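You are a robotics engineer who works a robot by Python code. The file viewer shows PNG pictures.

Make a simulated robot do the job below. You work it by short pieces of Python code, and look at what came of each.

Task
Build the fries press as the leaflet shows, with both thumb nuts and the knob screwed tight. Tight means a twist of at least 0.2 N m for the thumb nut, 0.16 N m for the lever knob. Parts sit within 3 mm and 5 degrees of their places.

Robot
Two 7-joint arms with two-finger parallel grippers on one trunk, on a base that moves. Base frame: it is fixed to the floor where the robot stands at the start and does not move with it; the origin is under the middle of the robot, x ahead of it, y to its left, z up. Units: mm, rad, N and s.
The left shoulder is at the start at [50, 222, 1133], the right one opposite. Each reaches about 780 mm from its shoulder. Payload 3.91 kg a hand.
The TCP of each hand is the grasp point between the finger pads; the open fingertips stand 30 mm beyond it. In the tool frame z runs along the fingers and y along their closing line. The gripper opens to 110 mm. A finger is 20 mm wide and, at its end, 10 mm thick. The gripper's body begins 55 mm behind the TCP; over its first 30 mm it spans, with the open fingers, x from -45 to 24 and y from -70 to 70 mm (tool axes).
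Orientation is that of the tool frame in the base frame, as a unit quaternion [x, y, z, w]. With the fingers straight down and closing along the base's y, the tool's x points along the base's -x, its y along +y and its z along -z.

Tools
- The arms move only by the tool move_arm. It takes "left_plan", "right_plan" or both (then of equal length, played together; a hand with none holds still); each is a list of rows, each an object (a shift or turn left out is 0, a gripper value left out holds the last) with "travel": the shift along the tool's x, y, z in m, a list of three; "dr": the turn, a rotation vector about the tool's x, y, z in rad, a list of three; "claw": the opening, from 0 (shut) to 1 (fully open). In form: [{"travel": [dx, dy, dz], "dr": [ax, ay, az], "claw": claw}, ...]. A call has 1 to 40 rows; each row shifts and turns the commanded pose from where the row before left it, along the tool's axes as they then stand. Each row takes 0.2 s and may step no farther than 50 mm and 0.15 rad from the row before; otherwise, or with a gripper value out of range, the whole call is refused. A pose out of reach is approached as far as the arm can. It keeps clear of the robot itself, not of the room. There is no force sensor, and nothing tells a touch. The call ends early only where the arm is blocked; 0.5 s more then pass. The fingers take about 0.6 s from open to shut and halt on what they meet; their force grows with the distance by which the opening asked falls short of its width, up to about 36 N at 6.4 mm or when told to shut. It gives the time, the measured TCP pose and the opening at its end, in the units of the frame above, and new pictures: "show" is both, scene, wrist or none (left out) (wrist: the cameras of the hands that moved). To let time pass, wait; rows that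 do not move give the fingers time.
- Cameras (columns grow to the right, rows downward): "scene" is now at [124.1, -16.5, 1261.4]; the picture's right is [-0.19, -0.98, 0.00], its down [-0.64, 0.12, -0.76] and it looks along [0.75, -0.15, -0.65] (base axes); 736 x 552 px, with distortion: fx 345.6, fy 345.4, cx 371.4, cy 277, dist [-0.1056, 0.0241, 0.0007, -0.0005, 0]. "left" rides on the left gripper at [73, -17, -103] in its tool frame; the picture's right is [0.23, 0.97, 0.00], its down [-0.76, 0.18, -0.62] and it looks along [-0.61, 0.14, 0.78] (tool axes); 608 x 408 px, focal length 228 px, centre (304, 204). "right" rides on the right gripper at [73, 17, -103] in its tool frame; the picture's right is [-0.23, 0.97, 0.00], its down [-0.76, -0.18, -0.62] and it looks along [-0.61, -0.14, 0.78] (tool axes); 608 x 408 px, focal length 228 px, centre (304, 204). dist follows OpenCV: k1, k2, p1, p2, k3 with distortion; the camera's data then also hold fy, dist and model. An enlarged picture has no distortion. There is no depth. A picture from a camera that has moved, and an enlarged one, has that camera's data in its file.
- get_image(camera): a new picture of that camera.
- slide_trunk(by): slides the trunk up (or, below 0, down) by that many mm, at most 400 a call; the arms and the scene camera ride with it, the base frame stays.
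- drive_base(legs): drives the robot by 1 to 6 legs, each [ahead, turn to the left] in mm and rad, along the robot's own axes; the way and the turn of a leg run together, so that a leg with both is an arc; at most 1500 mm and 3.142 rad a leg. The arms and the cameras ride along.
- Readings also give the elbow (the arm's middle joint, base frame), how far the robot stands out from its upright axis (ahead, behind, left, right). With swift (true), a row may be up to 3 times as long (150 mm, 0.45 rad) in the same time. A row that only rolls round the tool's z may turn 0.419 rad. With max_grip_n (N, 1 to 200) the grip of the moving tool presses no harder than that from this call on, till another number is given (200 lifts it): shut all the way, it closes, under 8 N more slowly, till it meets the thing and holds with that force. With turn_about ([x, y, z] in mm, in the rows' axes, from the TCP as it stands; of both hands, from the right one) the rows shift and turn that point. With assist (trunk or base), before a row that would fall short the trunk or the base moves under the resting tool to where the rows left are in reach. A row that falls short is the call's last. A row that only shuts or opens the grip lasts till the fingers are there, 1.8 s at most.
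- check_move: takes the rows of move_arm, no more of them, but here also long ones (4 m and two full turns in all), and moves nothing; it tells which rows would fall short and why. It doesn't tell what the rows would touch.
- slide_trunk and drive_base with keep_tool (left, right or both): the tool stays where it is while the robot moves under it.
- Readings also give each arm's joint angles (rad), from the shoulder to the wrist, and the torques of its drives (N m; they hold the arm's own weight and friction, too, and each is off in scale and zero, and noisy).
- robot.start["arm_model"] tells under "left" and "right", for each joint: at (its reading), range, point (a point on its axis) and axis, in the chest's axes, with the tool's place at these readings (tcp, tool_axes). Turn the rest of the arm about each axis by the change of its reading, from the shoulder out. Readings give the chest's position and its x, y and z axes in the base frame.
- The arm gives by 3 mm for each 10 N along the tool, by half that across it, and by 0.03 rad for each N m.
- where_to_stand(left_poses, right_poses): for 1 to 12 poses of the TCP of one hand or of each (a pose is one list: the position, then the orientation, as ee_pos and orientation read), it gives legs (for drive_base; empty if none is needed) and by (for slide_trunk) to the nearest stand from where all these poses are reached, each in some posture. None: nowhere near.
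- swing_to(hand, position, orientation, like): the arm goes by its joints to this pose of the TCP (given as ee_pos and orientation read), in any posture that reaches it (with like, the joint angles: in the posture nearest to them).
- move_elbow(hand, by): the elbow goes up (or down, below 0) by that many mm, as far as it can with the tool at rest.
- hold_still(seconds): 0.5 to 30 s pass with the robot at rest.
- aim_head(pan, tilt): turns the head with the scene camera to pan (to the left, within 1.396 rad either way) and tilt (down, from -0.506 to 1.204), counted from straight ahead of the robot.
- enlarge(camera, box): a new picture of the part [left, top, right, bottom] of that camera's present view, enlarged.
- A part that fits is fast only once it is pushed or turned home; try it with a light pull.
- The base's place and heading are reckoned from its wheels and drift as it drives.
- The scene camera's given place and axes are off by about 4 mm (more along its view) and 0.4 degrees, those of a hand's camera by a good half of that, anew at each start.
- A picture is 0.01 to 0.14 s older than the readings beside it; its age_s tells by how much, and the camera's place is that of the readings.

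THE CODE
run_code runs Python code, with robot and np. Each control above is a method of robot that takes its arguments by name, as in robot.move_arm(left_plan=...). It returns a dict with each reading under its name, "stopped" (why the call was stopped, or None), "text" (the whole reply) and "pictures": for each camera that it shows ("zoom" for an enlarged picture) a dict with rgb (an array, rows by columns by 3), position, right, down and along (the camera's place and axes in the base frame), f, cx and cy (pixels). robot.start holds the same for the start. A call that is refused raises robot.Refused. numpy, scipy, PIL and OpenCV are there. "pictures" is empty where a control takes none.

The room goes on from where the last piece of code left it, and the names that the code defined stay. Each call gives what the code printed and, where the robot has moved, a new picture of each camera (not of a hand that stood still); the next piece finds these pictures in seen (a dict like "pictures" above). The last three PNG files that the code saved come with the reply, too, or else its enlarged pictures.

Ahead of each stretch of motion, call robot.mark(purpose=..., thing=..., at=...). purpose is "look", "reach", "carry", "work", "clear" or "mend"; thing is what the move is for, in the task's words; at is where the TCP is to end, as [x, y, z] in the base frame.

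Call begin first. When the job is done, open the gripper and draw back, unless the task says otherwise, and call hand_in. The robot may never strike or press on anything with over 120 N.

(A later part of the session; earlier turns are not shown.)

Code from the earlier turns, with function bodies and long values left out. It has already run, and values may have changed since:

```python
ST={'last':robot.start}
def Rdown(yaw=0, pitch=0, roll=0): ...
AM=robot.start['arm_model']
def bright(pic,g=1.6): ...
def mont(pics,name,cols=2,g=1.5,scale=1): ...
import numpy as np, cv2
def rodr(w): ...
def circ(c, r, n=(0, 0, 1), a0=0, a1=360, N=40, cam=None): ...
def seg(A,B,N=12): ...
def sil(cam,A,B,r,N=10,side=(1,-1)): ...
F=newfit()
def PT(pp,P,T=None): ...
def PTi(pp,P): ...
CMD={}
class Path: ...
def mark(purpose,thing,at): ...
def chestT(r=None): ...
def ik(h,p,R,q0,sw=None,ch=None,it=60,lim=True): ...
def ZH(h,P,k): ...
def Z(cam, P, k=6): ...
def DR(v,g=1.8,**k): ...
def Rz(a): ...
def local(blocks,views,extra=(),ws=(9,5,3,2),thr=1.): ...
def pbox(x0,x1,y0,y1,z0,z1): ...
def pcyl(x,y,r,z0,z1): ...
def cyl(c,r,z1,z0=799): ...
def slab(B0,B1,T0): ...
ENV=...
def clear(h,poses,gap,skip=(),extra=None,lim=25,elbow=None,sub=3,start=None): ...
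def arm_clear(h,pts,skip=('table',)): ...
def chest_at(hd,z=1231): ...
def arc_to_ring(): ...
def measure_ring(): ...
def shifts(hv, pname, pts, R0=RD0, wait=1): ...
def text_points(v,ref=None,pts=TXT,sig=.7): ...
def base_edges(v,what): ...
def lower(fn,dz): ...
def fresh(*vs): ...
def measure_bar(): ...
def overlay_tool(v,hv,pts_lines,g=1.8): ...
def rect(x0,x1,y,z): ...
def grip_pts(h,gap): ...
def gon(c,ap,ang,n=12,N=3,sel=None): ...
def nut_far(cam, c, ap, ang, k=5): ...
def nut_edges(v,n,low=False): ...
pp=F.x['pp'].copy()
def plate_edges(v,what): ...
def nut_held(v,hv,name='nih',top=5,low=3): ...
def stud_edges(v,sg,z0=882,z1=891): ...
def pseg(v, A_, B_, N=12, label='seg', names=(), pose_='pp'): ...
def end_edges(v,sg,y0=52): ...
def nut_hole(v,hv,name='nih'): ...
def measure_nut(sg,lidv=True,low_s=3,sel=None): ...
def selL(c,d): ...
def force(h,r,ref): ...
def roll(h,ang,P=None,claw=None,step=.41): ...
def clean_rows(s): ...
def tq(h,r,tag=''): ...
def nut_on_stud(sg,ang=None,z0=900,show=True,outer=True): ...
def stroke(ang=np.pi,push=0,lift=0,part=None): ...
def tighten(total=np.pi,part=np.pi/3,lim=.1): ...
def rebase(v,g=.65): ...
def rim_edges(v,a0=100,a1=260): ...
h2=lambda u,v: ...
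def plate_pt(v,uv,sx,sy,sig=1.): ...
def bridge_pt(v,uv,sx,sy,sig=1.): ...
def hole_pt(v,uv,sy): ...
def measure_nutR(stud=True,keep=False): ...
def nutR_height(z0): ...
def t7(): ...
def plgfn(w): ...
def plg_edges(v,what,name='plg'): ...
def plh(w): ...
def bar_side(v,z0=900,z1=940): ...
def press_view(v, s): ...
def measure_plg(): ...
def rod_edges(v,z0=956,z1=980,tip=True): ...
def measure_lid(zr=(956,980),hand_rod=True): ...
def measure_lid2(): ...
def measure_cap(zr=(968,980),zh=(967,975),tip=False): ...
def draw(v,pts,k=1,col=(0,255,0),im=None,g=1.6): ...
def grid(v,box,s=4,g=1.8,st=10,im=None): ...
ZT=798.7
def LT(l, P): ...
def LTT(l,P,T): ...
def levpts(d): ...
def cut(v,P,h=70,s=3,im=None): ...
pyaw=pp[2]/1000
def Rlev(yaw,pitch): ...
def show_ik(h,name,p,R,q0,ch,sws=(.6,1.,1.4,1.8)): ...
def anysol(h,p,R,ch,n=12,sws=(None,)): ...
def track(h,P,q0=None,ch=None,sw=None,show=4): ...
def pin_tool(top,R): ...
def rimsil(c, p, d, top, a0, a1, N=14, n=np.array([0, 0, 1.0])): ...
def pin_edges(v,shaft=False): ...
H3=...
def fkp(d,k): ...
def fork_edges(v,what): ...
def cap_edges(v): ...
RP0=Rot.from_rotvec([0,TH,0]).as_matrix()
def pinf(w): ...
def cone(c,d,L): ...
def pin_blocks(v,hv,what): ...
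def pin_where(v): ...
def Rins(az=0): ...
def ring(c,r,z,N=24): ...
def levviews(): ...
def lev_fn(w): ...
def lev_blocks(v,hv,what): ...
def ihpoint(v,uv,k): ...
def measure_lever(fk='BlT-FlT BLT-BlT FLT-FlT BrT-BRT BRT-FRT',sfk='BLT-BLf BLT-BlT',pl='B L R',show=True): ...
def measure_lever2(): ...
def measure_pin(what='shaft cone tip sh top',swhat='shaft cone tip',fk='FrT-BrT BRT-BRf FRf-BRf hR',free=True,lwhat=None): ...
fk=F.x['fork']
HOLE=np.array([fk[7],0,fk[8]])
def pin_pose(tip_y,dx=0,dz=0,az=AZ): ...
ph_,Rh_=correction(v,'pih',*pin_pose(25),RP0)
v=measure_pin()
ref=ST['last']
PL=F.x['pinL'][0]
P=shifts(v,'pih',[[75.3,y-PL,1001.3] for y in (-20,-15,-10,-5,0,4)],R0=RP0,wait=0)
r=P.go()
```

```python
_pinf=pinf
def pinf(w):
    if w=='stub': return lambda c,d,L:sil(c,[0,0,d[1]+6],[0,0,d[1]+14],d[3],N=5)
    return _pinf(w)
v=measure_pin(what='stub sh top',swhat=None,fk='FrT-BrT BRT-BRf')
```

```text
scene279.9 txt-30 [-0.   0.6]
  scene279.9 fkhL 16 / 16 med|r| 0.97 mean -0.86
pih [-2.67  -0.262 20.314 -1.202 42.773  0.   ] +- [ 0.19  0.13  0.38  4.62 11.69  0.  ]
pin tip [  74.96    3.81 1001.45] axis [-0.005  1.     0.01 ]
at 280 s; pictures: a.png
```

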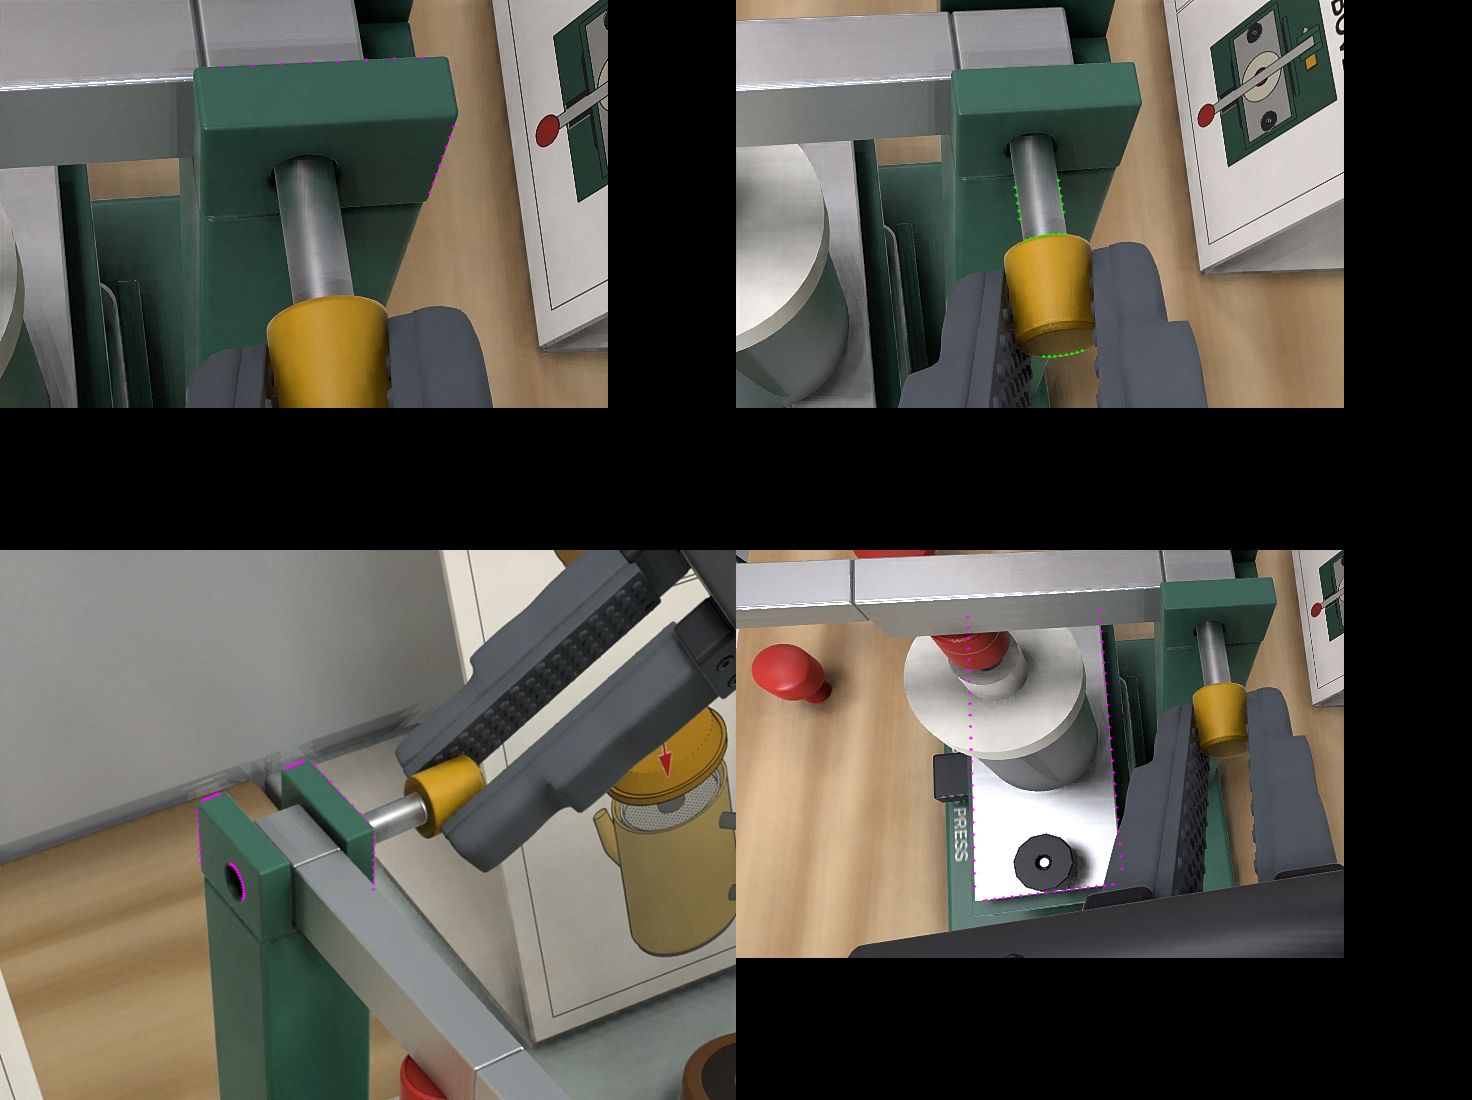

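```python
P=shifts(v,'pih',[[75.15,y,1001.2] for y in (-51,-46,-41,-37,-34.5)],R0=RP0,wait=0)
r=P.go();print(np.round(Rz(-pyaw).apply(force('right',r,ref)),1))
```

```text
t 281.2 right [ 896.325 -609.784 1016.7  ] err [-1.7 -1.5  0.7] [ 5. -1. -2.] gap 14.2 
  q [1.323, 0.658, -1.47, 1.119, 2.33, -1.216, 1.295] tq [13.94, 1.67, 5.3, 0.94, 0.78, 0.07, -0.05] elbow [611.3, -820.2, 1173.6] chest z 1232.0 stopped: None
[-0.2 -0.3 -0.2]
at 281 s; pictures: scene, right
```

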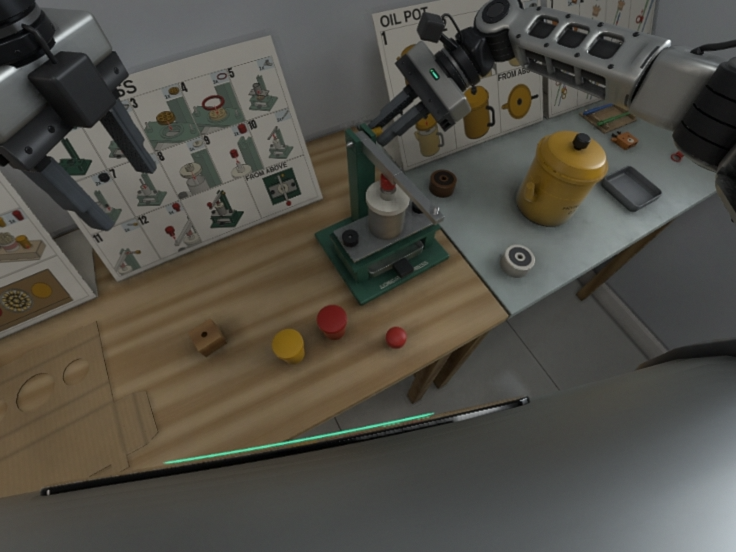

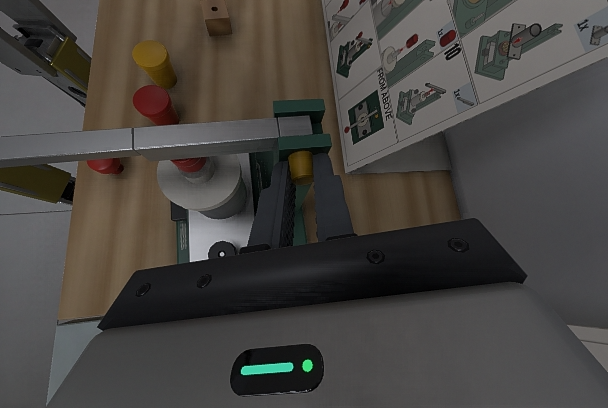

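```python
v=measure_pin(what='sh top',swhat=None,fk='FrT-BrT')
mont([bright(ZH('right',PT(pp,[75,-20,1005]),6),2.2),cut(Z('scene',PT(pp,[75,-5,1000]),6),PT(pp,[75,-5,1000]),150,2.4)],'b.png')
```

```text
right281.2 plR 0 / 16 med|r| 0.00 mean 0.00
  scene281.2 txt-42 [0.1 0.6]
  scene281.2 txt-30 [0.1 0.6]
  scene281.2 fkFRT-FRf 8 / 8 med|r| 0.91 mean 0.64
  scene281.2 fkhL 15 / 16 med|r| 0.69 mean -0.39
pih [-2.657 -0.279 20.359 -1.184 44.308  0.   ] +- [ 0.2   0.24  0.39  4.98 12.01  0.  ]
pin tip [  75.07   25.76 1001.23] axis [-0.005  1.     0.011]
at 281 s; pictures: a.png, b.png
```

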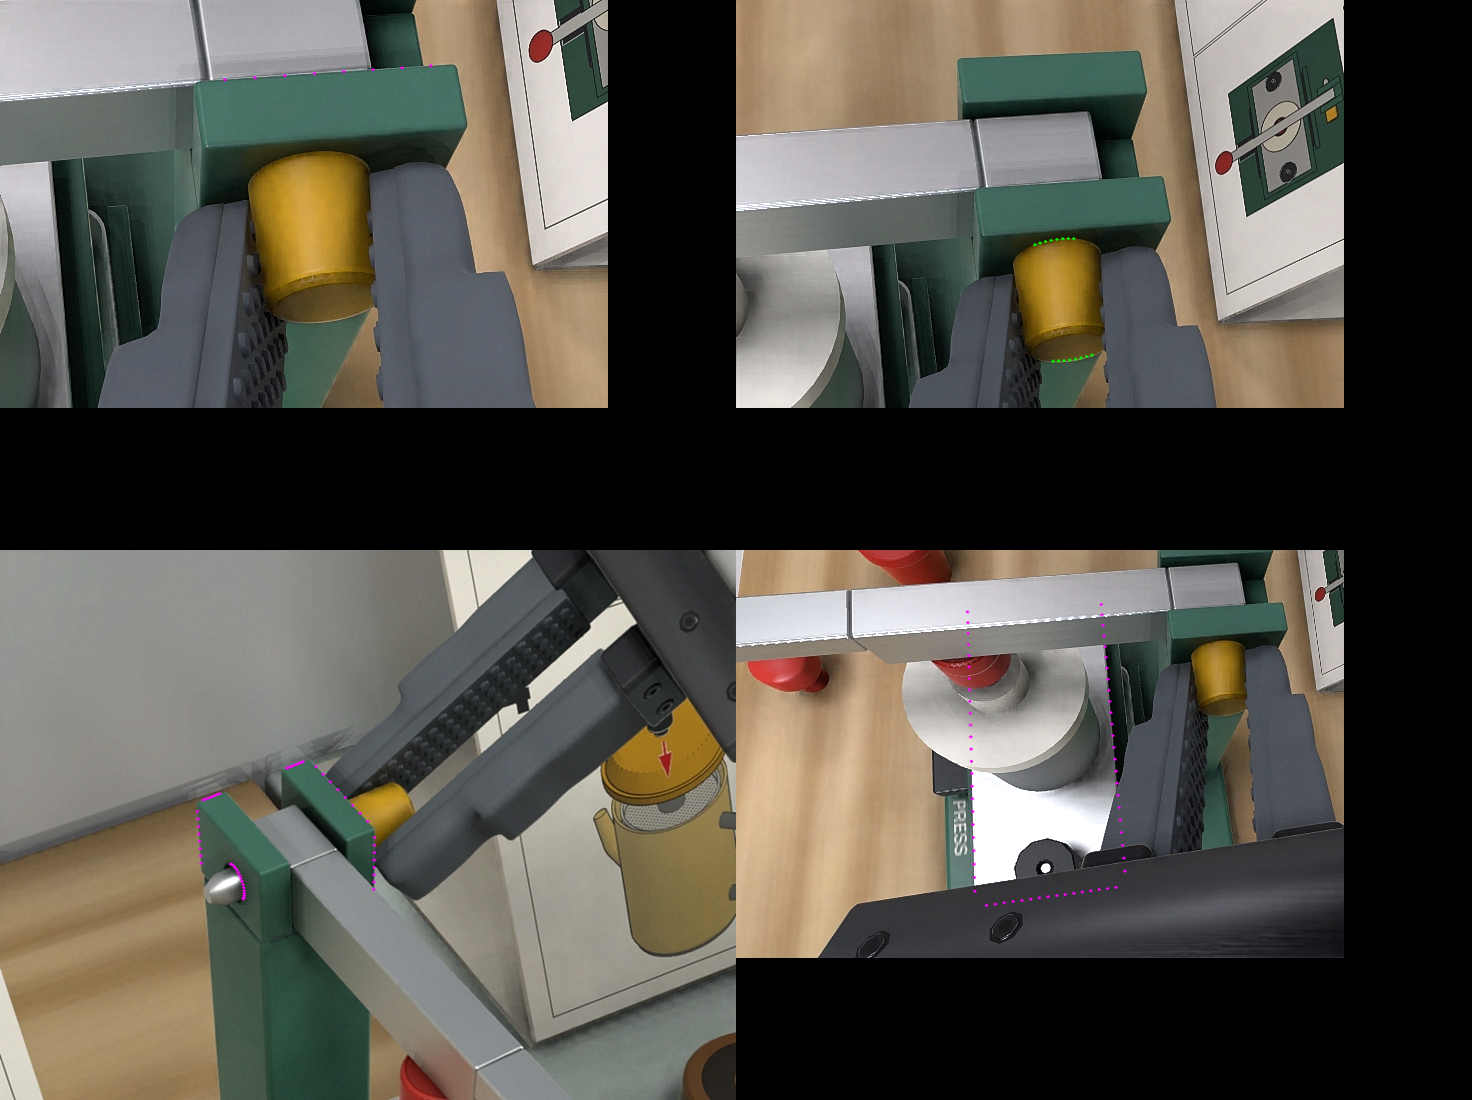

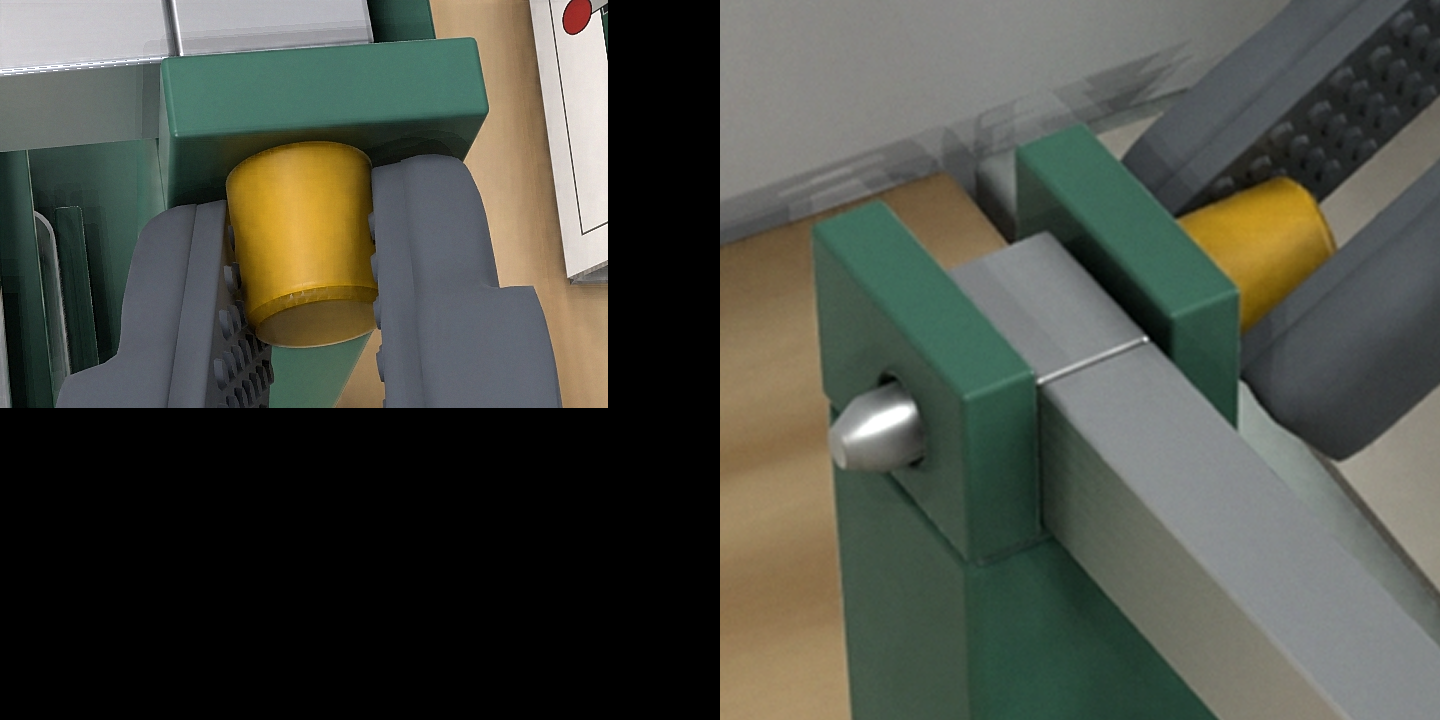

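```python
sb=Z('scene',PT(pp,[75,-5,1000]),6)
P=Path('right').by(Rz(pyaw).apply([0,2.5,0]),n=1).wait()
r=P.go();print(np.round(Rz(-pyaw).apply(force('right',r,ref)),1))
```

```text
t 281.7 right [ 896.125 -609.784 1016.8  ] err [-1.4 -3.9  0.8] [ 2. -5. -2.] gap 14.2 
  q [1.323, 0.66, -1.47, 1.124, 2.328, -1.211, 1.302] tq [14.99, -1.49, 5.67, 1.87, 1.25, -0.02, 0.0] elbow [607.9, -823.0, 1173.5] chest z 1232.0 stopped: None
[-0.8 -4.2 -1. ]
at 282 s; pictures: scene, 827_zoom.png
```

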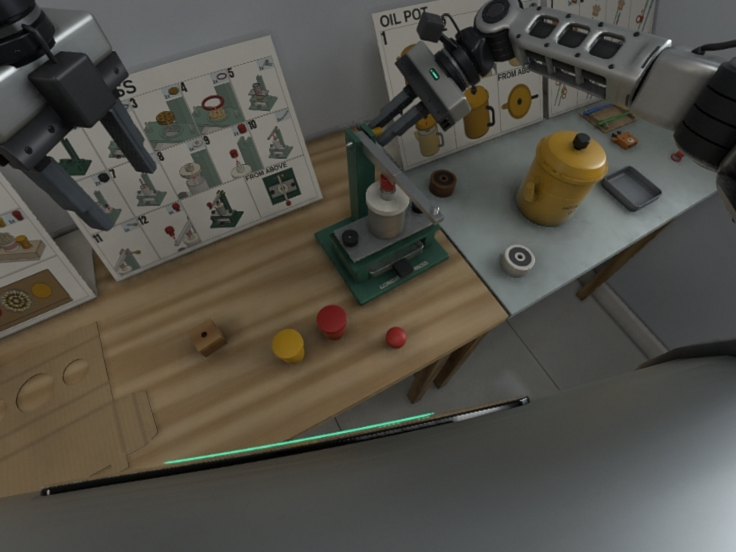

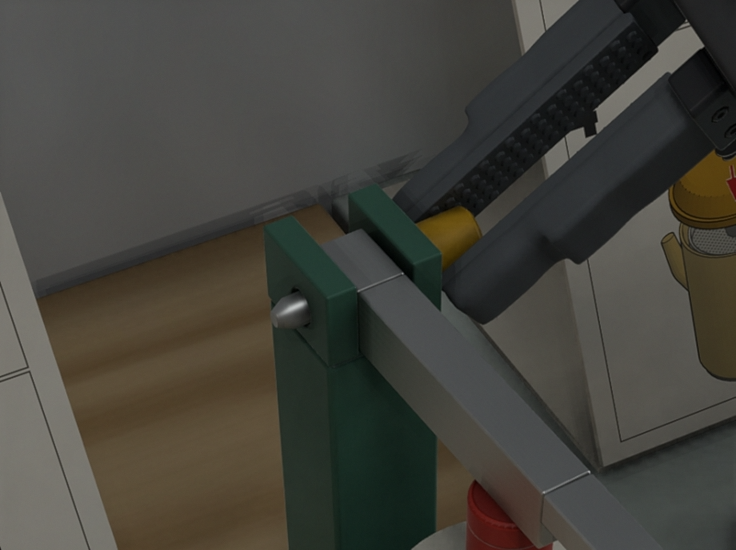

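```python
sa=Z('scene',PT(pp,[75,-5,1000]),6)
mont([cut(x,PT(pp,[75,-5,1000]),120,3) for x in (sb,sa)],'a.png')
```

```text
at 282 s; pictures: a.png
```

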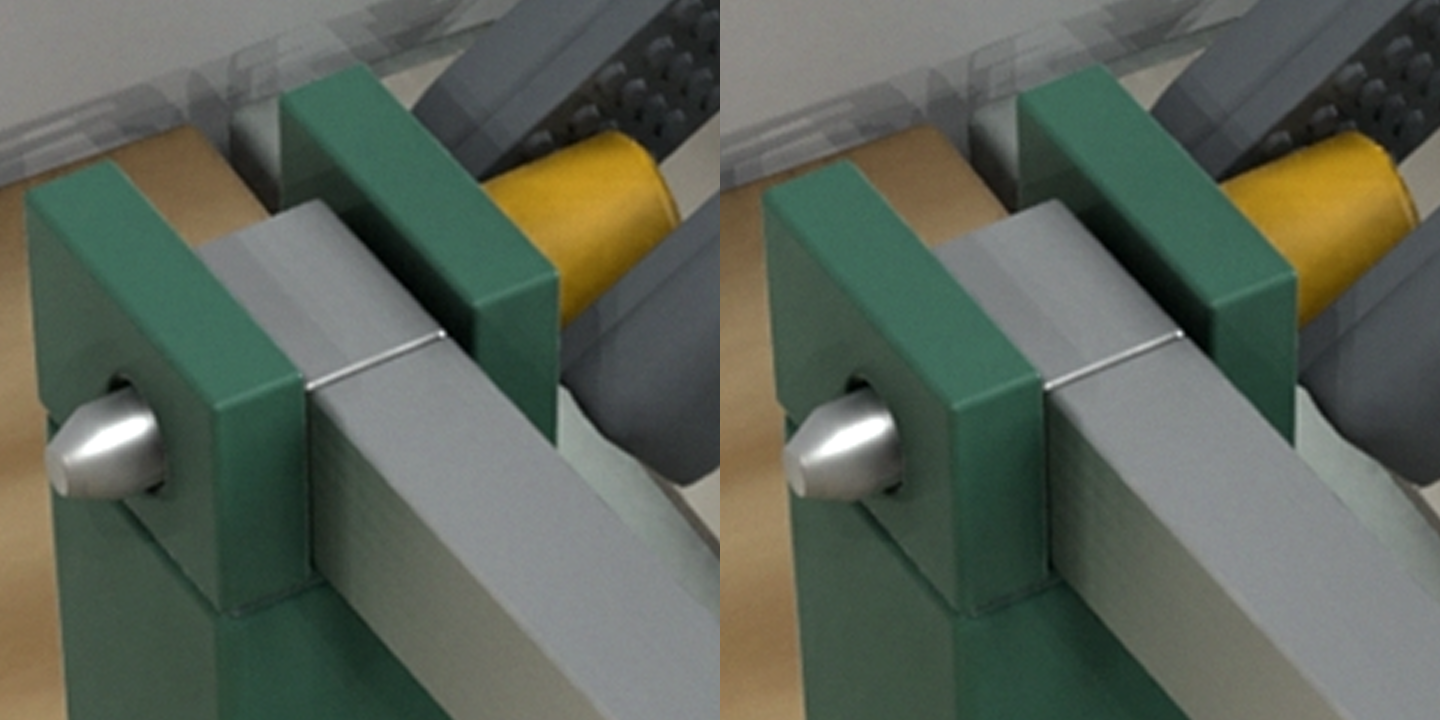

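```python
vf=ZH('right',PT(pp,[75,-15,1005]),4);s=Z('scene',PT(pp,[0,0,905]),3.6);fresh(vf,sa)
ne=fork_edges(sa,'BLT-BLf BLT-BlT BrT-BRT BlT-FlT FlT-Flf')+text_points(s)+plate_edges(s,'F')+fork_edges(vf,'FrT-BrT FlT-BlT'.split()[0]+' FLT-BLT BLT-BlT BrT-BRT FLT-FlT FrT-FRT')+plate_edges(ZH('right',PT(pp,[0,-10,890]),2.2),'F')
local(ne,[vf,sa],[],ws=(10,5,2));F.report(ne,lim=.6)
F.par('pinin',[75.17,-35.2,1001.2],[.5,5,.5])
def pinin_edges(v,what):
    Mp=np.array([[1.,0,0],[0,0,1],[0,-1,0]])
    def mk(w):
        def fn(c,p,x,d,L):
            P,T=pinf(w)((PTi(p,c)-x)@Mp,d,L);return PT(p,P@Mp.T+x,T@Mp.T)
        return fn
    return [F.edge(v,['pp','pinin','pind','pinL'],mk(w),label='pin'+w) for w in what.split()]
for x,w in ((sa,'cone tip'),(vf,'sh top')):
    F.x['pinin'][:]=[75.17,-35.2,1001.2];b=pinin_edges(x,w)
    for k in (8,4,2): F.snap(k,b,1.);F.solve(['pinin'],b)
    F.report(b);F.show('pinin');print('shoulder at',F.x['pinin'][1]+F.x['pind'][1],'cheek at',fk[2]-fk[4])
mont([cut(sa,PT(pp,[75,-5,1000]),120,3),DR(vf,2.2)],'a.png')
```

```text
right281.7 fkFLT-BLT 0 / 8 med|r| 0.00 mean 0.00
  right281.7 fkBLT-BlT 4 / 8 med|r| 0.87 mean 0.87
  right281.7 fkBrT-BRT 8 / 8 med|r| 0.67 mean 0.65
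  right281.7 fkFrT-FRT 7 / 8 med|r| 0.79 mean -0.74
  right281.7 plF 11 / 24 med|r| 1.71 mean -1.26
  scene281.7 pincone 8 / 8 med|r| 0.71 mean 0.21
  scene281.7 pintip 3 / 6 med|r| 2.15 mean -1.49
pinin [  75.173  -34.665 1001.213] +- [0.38 0.24 0.34]
shoulder at -16.3177376235221 cheek at -17.020750016475013
  right281.7 pinsh 8 / 8 med|r| 0.05 mean -0.03
  right281.7 pintop 6 / 8 med|r| 0.05 mean -0.04
pinin [  75.328  -34.292 1001.172] +- [0.3  0.15 0.37]
shoulder at -15.945512500845894 cheek at -17.020750016475013
at 282 s; pictures: a.png
```

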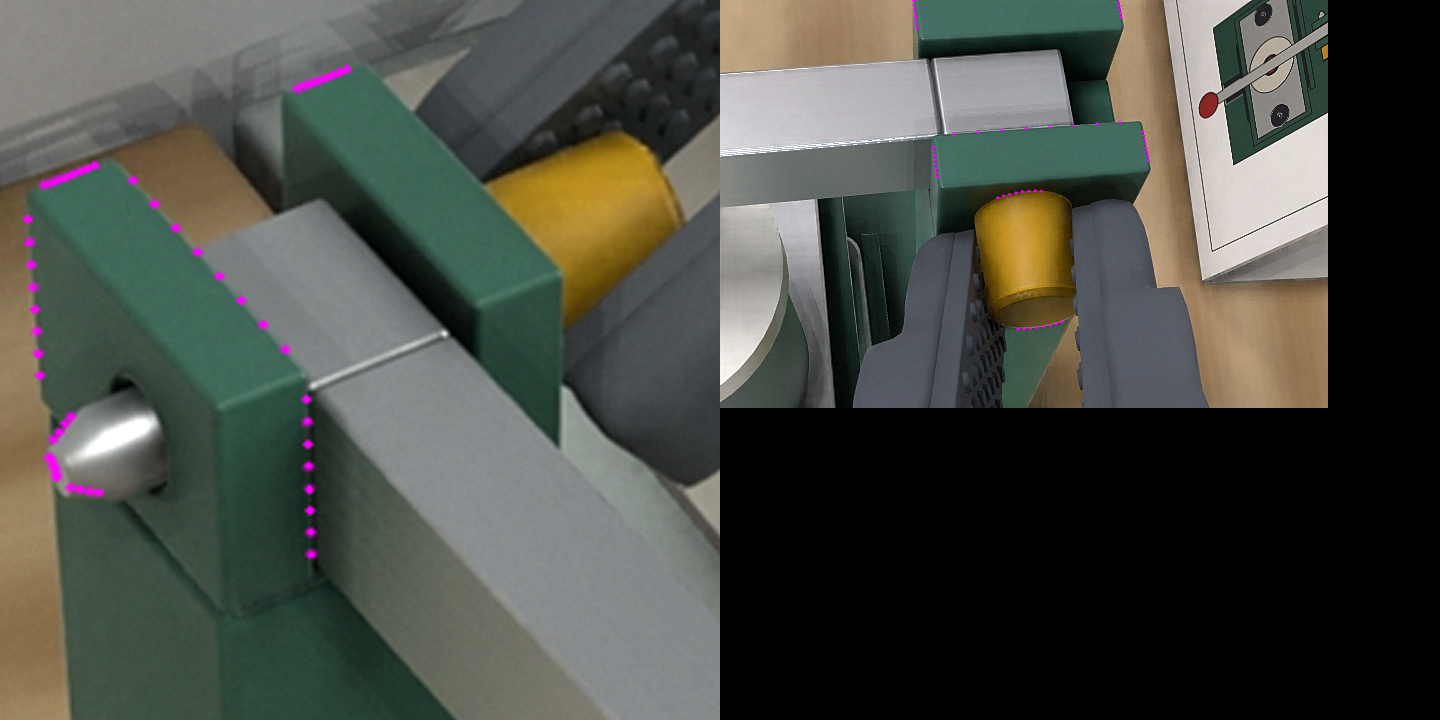

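```python
sK=Z('scene',[649,-527,820],6);lK=ZH('left',[649,-527,820],6)
mont([cut(x,[649,-527,818],110,2.6,im=bright(x,2)) for x in (sK,lK,H3['knob'])],'a.png',cols=3)
ch=chestT();print(PTi(pp,[649,-527,820]))
stud=PT(pp,[-100.1,-.7,1010])
for h,q0 in (('left',ST['last']['left_joint angles']),('right',ST['last']['right_joint angles'])):
    for nm,p_ in (('pick',np.array([649,-527,843.])),('mid',np.array([670,-540,1080.])),('stud',stud+[0,0,45])):
        s_=''
        for sw in (1.,1.3,1.6,1.9):
            best=None
            for yw in (-.8,.8,2.4,4.):
                q,e,pts=ik(h,p_,Rdown(yw),q0,sw,ch)
                if e<1e-3: best=(q,pts);break
            if best is None: s_+=' | NO';continue
            q,pts=best;rg=np.array(AM[h]['range']);m=min((q-rg[:,0])[:6].min(),(rg[:,1]-q)[:6].min())
            s_+=' | m%.2f %s'%(m,arm_clear(h,pts)[0])
        print(h,nm,s_,np.round(q,2),np.round(pts[3]))
```

```text
[-158.574   78.283  820.   ]
left pick  | m0.38 (72, 'lever') | m0.36 (70, 'lever') | m0.30 (68, 'lever') | m0.20 (67, 'lever') [ 1.45 -0.2  -2.15  1.6  -1.73  1.02  1.31] [ 745. -302. 1186.]
left mid  | NO | m0.17 (208, 'lstud') | m0.34 (217, 'lstud') | m0.33 (226, 'lstud') [ 1.88 -0.07 -1.7   1.73 -1.29  1.38  1.18] [ 749. -267. 1319.]
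left stud  | m0.06 (161, 'lstud') | m0.18 (171, 'lstud') | m0.20 (178, 'lstud') | m0.18 (186, 'lstud') [ 1.8  -0.22 -1.77  1.35 -1.3   1.39  0.96] [ 738. -310. 1293.]
right pick  | m0.35 (37, 'lever') | m0.43 (32, 'lever') | m0.43 (30, 'lever') | m0.33 (32, 'lever') [ 1.46  0.42 -2.24  2.09  1.08 -1.03  2.47] [ 655. -769. 1190.]
right mid  | NO | m0.13 (182, 'lstud') | m0.23 (205, 'lstud') | m0.23 (217, 'lstud') [ 2.01  0.63 -1.87  2.28  1.83 -1.33  2.19] [ 602. -813. 1335.]
right stud  | NO | m0.18 (167, 'lstud') | m0.39 (179, 'lstud') | m0.39 (189, 'lstud') [ 1.99  0.74 -1.99  2.12  1.76 -1.3   1.93] [ 583. -837. 1318.]
at 282 s; pictures: a.png
```

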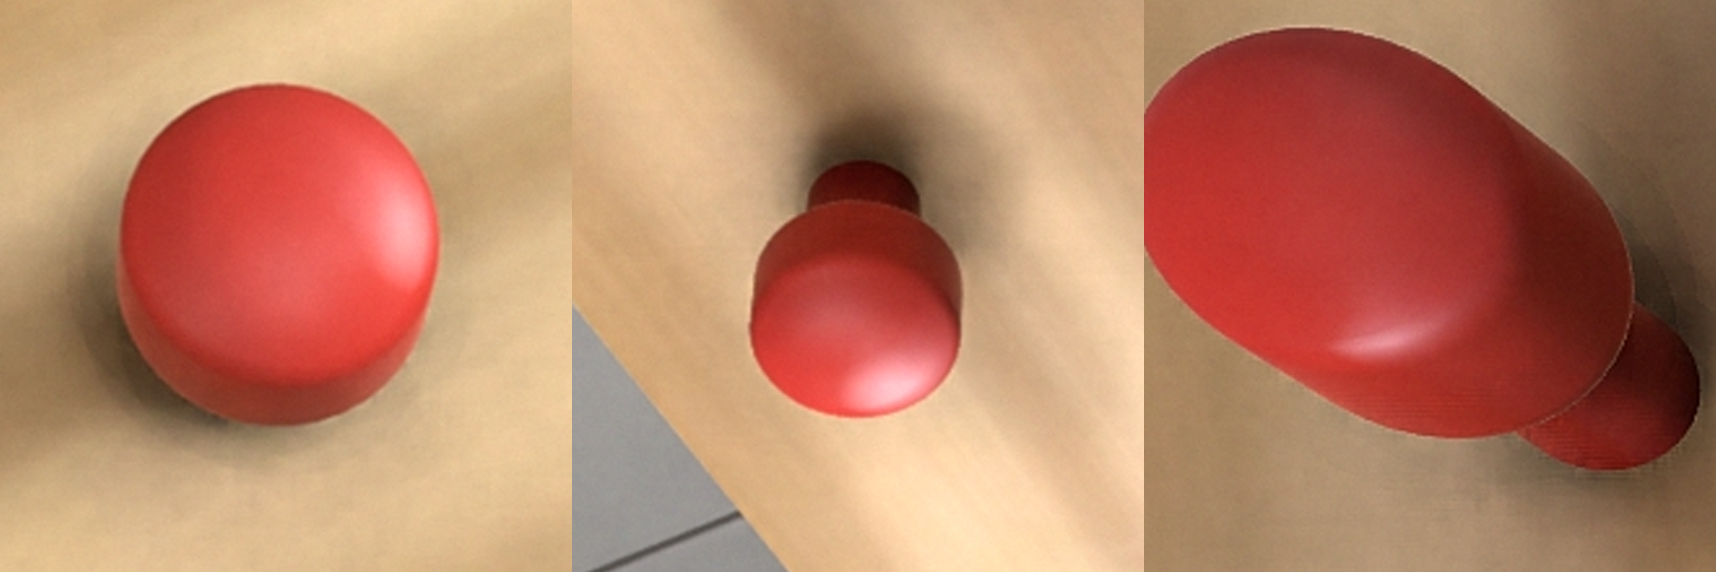

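```python
ENV['pinhead']=pbox(67,83.5,-35,26,993,1009.5)
P=Path('right');p0,R0_=CMD['right']
P.P.append((p0+Rz(pyaw).apply([0,-2.8,0]),R0_,30/110));P.wait()
P.by(R0_.apply([0,0,-12]),n=1).by(R0_.apply([0,0,-22]),n=1,claw=50/110)
prr=PT(pp,[5,-175,1105])
P.curve(prr,R0_,v0=R0_.apply([0,0,-40]),v1=(20,15,-10),ease=(0,1))
track('right',P.P,show=2);clear('right',P.P,30,start=CMD['right'],lim=30)
mark('clear','pin',prr)
r=P.go()
```

```text
0 [ 898. -609. 1016.] e 0.000 [ 1.32  0.66 -1.47  1.12  2.33 -1.21  1.3 ] marg 0.53 elbow [ 610. -822. 1173.] d 517 [(118, 'oilpot')]
2 [ 897. -618. 1023.] e 0.000 [ 1.33  0.68 -1.46  1.12  2.34 -1.24  1.29] marg 0.52 elbow [ 608. -825. 1176.] d 518 [(120, 'oilpot')]
4 [ 890. -672. 1061.] e 0.000 [ 1.4   0.76 -1.44  1.07  2.37 -1.38  1.27] marg 0.50 elbow [ 594. -842. 1194.] d 525 [(136, 'oilpot')]
6 [ 866. -735. 1099.] e 0.000 [ 1.46  0.87 -1.42  1.04  2.39 -1.54  1.23] marg 0.47 elbow [ 569. -863. 1211.] d 529 [(165, 'oilpot')]
7 [ 856. -746. 1105.] e 0.000 [ 1.47  0.91 -1.42  1.06  2.39 -1.56  1.23] marg 0.44 elbow [ 560. -869. 1214.] d 526 [(170, 'oilpot')]
clearance: finger-post -1 (row 0), finger-pinhead 4 (row 0), finger-lever 8 (row 0)
t 283.7 right [ 855.555 -747.622 1104.8  ] err [-0.8 -1.7 -0.2] [-3.  3. -4.] gap 50.1 
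  q [1.466, 0.908, -1.412, 1.058, 2.395, -1.564, 1.23] tq [13.22, 0.63, 4.98, 0.29, 0.74, -0.08, -0.07] elbow [556.8, -867.8, 1212.7] chest z 1229.5 stopped: None
at 284 s; pictures: scene, right
```

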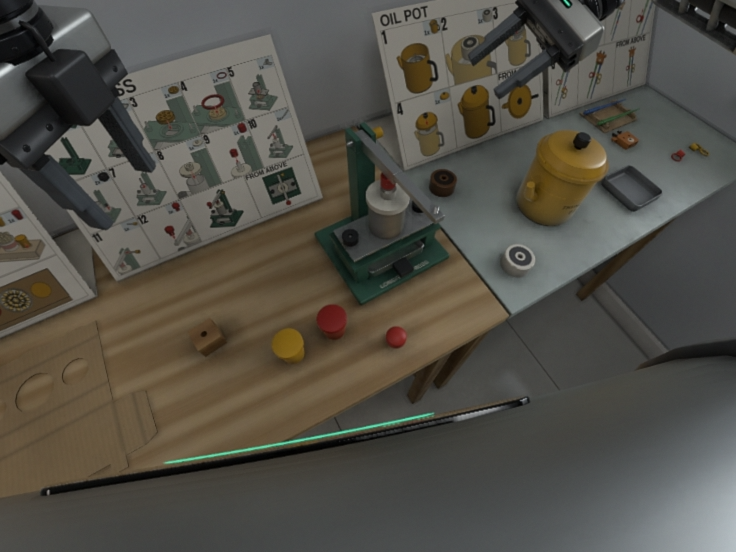

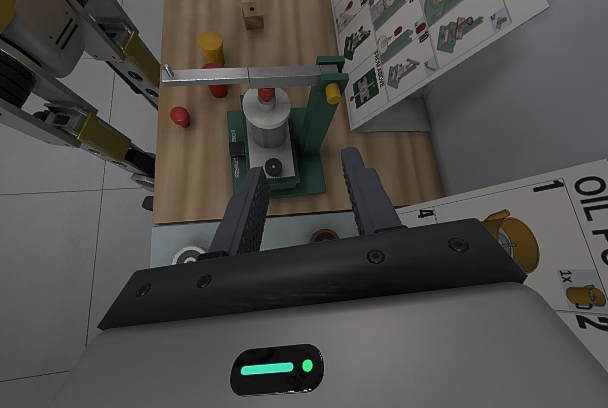

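```python
sa=Z('scene',PT(pp,[75,-5,1000]),6);rp_=ZH('right',PT(pp,[75,-15,1005]),6);sS=Z('scene',PT(pp,[-90,0,1010]),6);rS=ZH('right',PT(pp,[-95,0,1010]),6)
# knob: centre of the foot; radius of head, head's underside, end of the cylinder, top, stem radius
F.par('knob',[649,-527,ZT],[10,10,.3]);F.par('knobd',[15.5,16,30,36,8],[2,5,5,5,2])
def knobf(w):
    return {'side':lambda c,d:sil(c,[0,0,d[1]+2],[0,0,d[2]-2],d[0],N=5),'under':lambda c,d:circ([0,0,d[1]],d[0],a0=-65,a1=65,N=16,cam=c),'far':lambda c,d:circ([0,0,d[2]],d[0],a0=115,a1=245,N=16,cam=c),
    'foot':lambda c,d:circ([0,0,0],d[4],a0=-70,a1=70,N=12,cam=c),'stem':lambda c,d:sil(c,[0,0,1],[0,0,4],d[4],N=4)}[w]
def knob_edges(v,what,name='knob'):
    def mk(w):
        def fn(c,p,d): P,T=knobf(w)(c-p,d);return P+p,T
        return fn
    return [F.edge(v,[name,'knobd'],mk(w),label='kn'+w) for w in what.split()]
kb=knob_edges(sK,'side under far')+knob_edges(lK,'side under far foot')+knob_edges(H3['knob'],'side under far foot')
for w in (25,14,7,3,2): F.snap(w,kb,1.);F.solve(['knob','knobd'],kb,c=max(1.5,w/3))
F.show('knob','knobd');F.report(kb,lim=.5)
mont([cut(x,[649,-527,818],120,2) for x in (sK,lK,H3['knob'])]+[cut(sa,PT(pp,[75,-5,1000]),120,2),cut(rp_,PT(pp,[75,-5,1000]),120,2),cut(sS,PT(pp,[-95,0,1010]),120,2)],'a.png',cols=3)
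```

```text
knob [ 650.274 -525.963  798.721] +- [0.05 0.05 0.26]
knobd [15.764 19.415 32.522 36.     8.991] +- [0.05 0.3  0.28 5.   0.18]
  left281.7 knside 10 / 10 med|r| 1.87 mean 0.04
  left281.7 knfar 16 / 16 med|r| 1.59 mean -1.10
  left281.7 knfoot 8 / 12 med|r| 1.32 mean 1.16
  right249.5 knside 10 / 10 med|r| 0.53 mean -0.46
at 284 s; pictures: a.png
```

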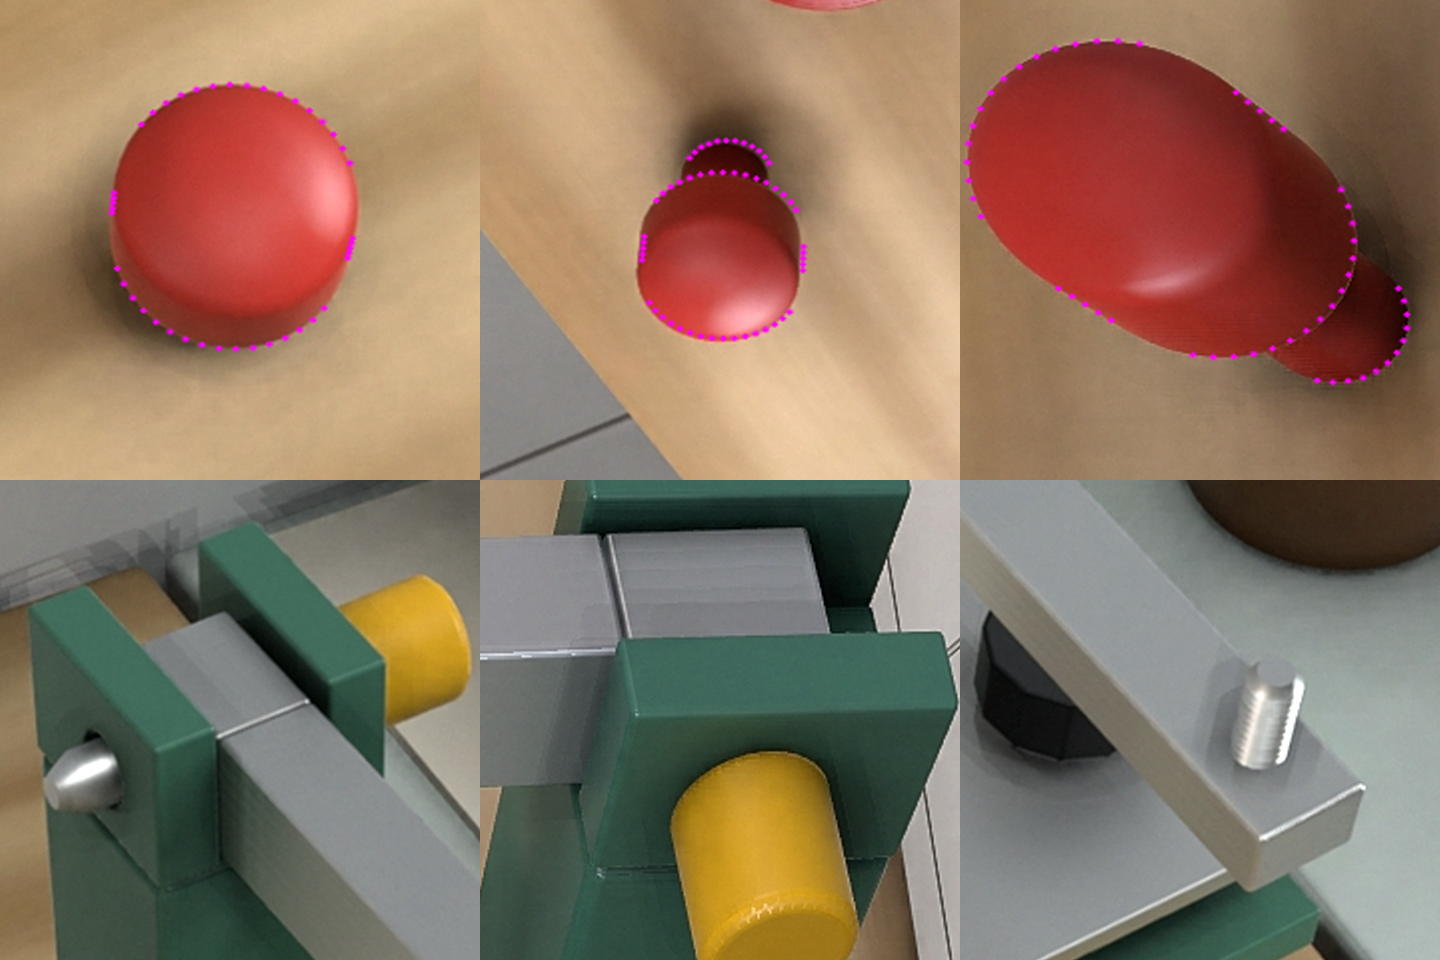

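```python
F.par('lv',[74.9,-.3,991.9,0,0,0],[2,2,1,10,10,30])   # the lever in the press frame
def lv_edges(v,what):
    def mk(w):
        def fn(c,p,x,d):
            M=rodr(x[3:6]/1000);P,T=lev_fn(w)((PTi(p,c)-x[:3])@M,d);return PT(p,P@M.T+x[:3],T@M.T)
        return fn
    return [F.edge(v,['pp','lv','levd'],mk(w),label='lv'+w) for w in what.split()]
def lv_pt(k): x=F.x['lv'];return x[:3]+rodr(x[3:6]/1000)@np.array(k,float)
_lev_fn=lev_fn
def lev_fn(w):
    if w=='studtop': return lambda c,d:circ([-d[6],0,d[1]+d[7]-.3],2.2,a0=130,a1=230,N=6,cam=c)
    if w=='ETh': return lambda c,d:seg([-d[4]+.15,d[0]-1.5,d[1]-.15],[-d[4]+.15,-d[0]+1.5,d[1]-.15],8)
    return _lev_fn(w)
s=Z('scene',PT(pp,[0,0,905]),3.6);rP=ZH('right',PT(pp,[0,-10,890]),3.5);rM=ZH('right',PT(pp,[20,0,1005]),4);fresh(s,rP)
new=text_points(s)+plate_edges(s,'F')+fork_edges(sa,'BLT-BLf BLT-BlT BrT-BRT BlT-FlT')+plate_edges(rP,'F B R')+fork_edges(rp_,'FrT-BrT BRT-BRf')+text_points(rP)
local(new,[s,rP],[],ws=(10,5,3))
nl=lv_edges(sS,'TRh BLh EH stud')+lv_edges(rS,'TLh BRh stud')+lv_edges(sa,'TRm BLm')+lv_edges(rp_,'TLm BRe ET')
local(new+nl,[s,rP],['lv'],ws=(10,5,3,2));F.report(new+nl,lim=.6);F.show('lv');print('stud foot',lv_pt([-175,0,18]))
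mont([DR(x) for x in (sS,rS,sa,rp_)],'a.png')
kn=F.x['knob'];KZ=43
Rk=Rdown(-.8);pk=kn+[0,0,KZ]
P=Path('left').curve(pk+[0,0,40],Rk,v0=(-60,-110,0),v1=(-15,18,220),rspan=(0,.55),claw=52/110)
track('left',P.P,show=2);ENV['knob']=cyl(kn[:2],16,836);clear('left',P.P+[(pk,Rk)],52,start=CMD['left'],lim=70);P.check();
```

```text
scene283.7 txt-42 [0.1 0.6]
  scene283.7 txt-30 [0.1 0.7]
  scene283.7 txt42 [0.  0.6]
  scene283.7 fkBLT-BlT 8 / 8 med|r| 1.47 mean 1.45
  scene283.7 fkBlT-FlT 8 / 8 med|r| 0.62 mean -0.52
  right283.7 plR 8 / 16 med|r| 0.85 mean -0.42
  right283.7 txt-42 [ 0.1 -0.6]
  right283.7 txt-30 [ 0.1 -0.6]
  right283.7 lvTLm 10 / 10 med|r| 0.70 mean 0.68
  right283.7 lvBRe 10 / 10 med|r| 0.66 mean -0.73
lv [ 74.978   0.267 992.084   3.765  -7.657  12.921] +- [0.09 0.1  0.11 7.02 1.08 0.96]
stud foot [-100.14   -2.06 1008.74]
0 [ 765. -300. 1140.] e 0.000 [ 1.73  0.79 -1.39  2.1  -1.32  1.77  2.56] marg 0.24 elbow [ 728.  -20. 1269.] d 327 [(339, 'wall')]
2 [ 742. -339. 1137.] e 0.000 [ 1.76  0.66 -1.42  2.11 -1.31  1.72  2.97] marg 0.03 elbow [ 746.  -55. 1278.] d 324 [(328, 'wall')]
3 [ 731. -359. 1133.] e 0.016 [ 2.22  0.55 -1.92  2.11 -1.08  1.33  3.  ] marg 0.00 elbow [ 713.  -77. 1384.] d 325 [(364, 'wall')]
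4 [ 720. -378. 1128.] e 0.000 [ 2.52  0.33 -2.22  2.1  -0.82  1.03  3.  ] marg 0.00 elbow [ 667. -129. 1455.] d 326 [(356, 'lstud')]
6 [ 698. -415. 1113.] e 0.000 [ 2.73 -0.03 -2.39  2.08 -0.37  0.77  3.  ] marg 0.00 elbow [ 605. -222. 1496.] d 331 [(325, 'lstud')]
8 [ 679. -448. 1088.] e 0.000 [ 2.84 -0.31 -2.44  2.04  0.05  0.67  3.  ] marg 0.00 elbow [ 557. -296. 1492.] d 340 [(290, 'lstud')]
9 [ 671. -463. 1073.] e 0.031 [ 2.87 -0.4  -2.44  2.02  0.24  0.65  3.  ] marg 0.00 elbow [ 541. -319. 1485.] d 345 [(278, 'lstud')]
10 [ 664. -476. 1056.] e 0.115 [ 2.88 -0.4  -2.44  2.    0.35  0.62  3.  ] marg 0.00 elbow [ 539. -319. 1485.] d 350 [(280, 'lstud')]
11 [ 659. -487. 1037.] e 0.161 [ 2.85 -0.4  -2.42  1.98  0.36  0.58  3.  ] marg 0.00 elbow [ 548. -320. 1482.] d 354 [(273, 'lstud')]
12 [ 654. -496. 1016.] e 0.203 [ 2.8  -0.4  -2.42  1.96  0.37  0.53  3.  ] marg 0.00 elbow [ 559. -322. 1478.] d 359 [(265, 'lstud')]
13 [ 651. -504.  995.] e 0.246 [ 2.75 -0.4  -2.43  1.94  0.37  0.48  3.  ] marg 0.00 elbow [ 572. -324. 1472.] d 363 [(254, 'lstud')]
14 [ 650. -511.  974.] e 0.282 [ 2.68 -0.4  -2.45  1.92  0.38  0.43  3.  ] marg 0.00 elbow [ 587. -327. 1464.] d 368 [(242, 'lstud')]
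15 [ 649. -516.  951.] e 0.307 [ 2.61 -0.4  -2.48  1.9   0.38  0.38  3.  ] marg 0.00 elbow [ 605. -329. 1453.] d 373 [(228, 'lstud')]
16 [ 648. -520.  929.] e 0.319 [ 2.52 -0.4  -2.52  1.87  0.37  0.34  3.  ] marg 0.00 elbow [ 623. -332. 1440.] d 380 [(212, 'lstud')]
17 [ 649. -523.  907.] e 0.322 [ 2.43 -0.4  -2.57  1.84  0.37  0.29  3.  ] marg 0.00 elbow [ 642. -334. 1423.] d 387 [(195, 'lstud')]
18 [ 650. -525.  890.] e 0.340 [ 2.37 -0.4  -2.57  1.81  0.36  0.27  3.  ] marg 0.00 elbow [ 654. -336. 1412.] d 394 [(181, 'lstud')]
19 [ 650. -526.  882.] e 0.351 [ 2.34 -0.4  -2.57  1.79  0.35  0.26  3.  ] marg 0.00 elbow [ 659. -337. 1406.] d 398 [(175, 'lstud')]
clearance: finger-knob 10 (row 20), finger-table 13 (row 20), finger-cupR 36 (row 20), wrist-lever 37 (row 20), body-lever 42 (row 19), flange-lever 43 (row 20), wrist-lstud 44 (row 20), finger-base 46 (row 20), flange-lstud 52 (row 20), body-lstud 53 (row 18), body-cupR 53 (row 20), body-bridge 59 (row 20), body-knob 61 (row 20), body-plate 62 (row 20)
20 rows: left hand would fall short: row 10, 11, 12, 13, 14, 15, 16, 17, 18, 19 (row 10: the arm would meet the robot's body; short by 23.0 mm and 0.14 rad; another posture of the arm reaches the last pose; with assist the robot looks for a place from which the rows are in reach)
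at 284 s; pictures: scene, a.png
```

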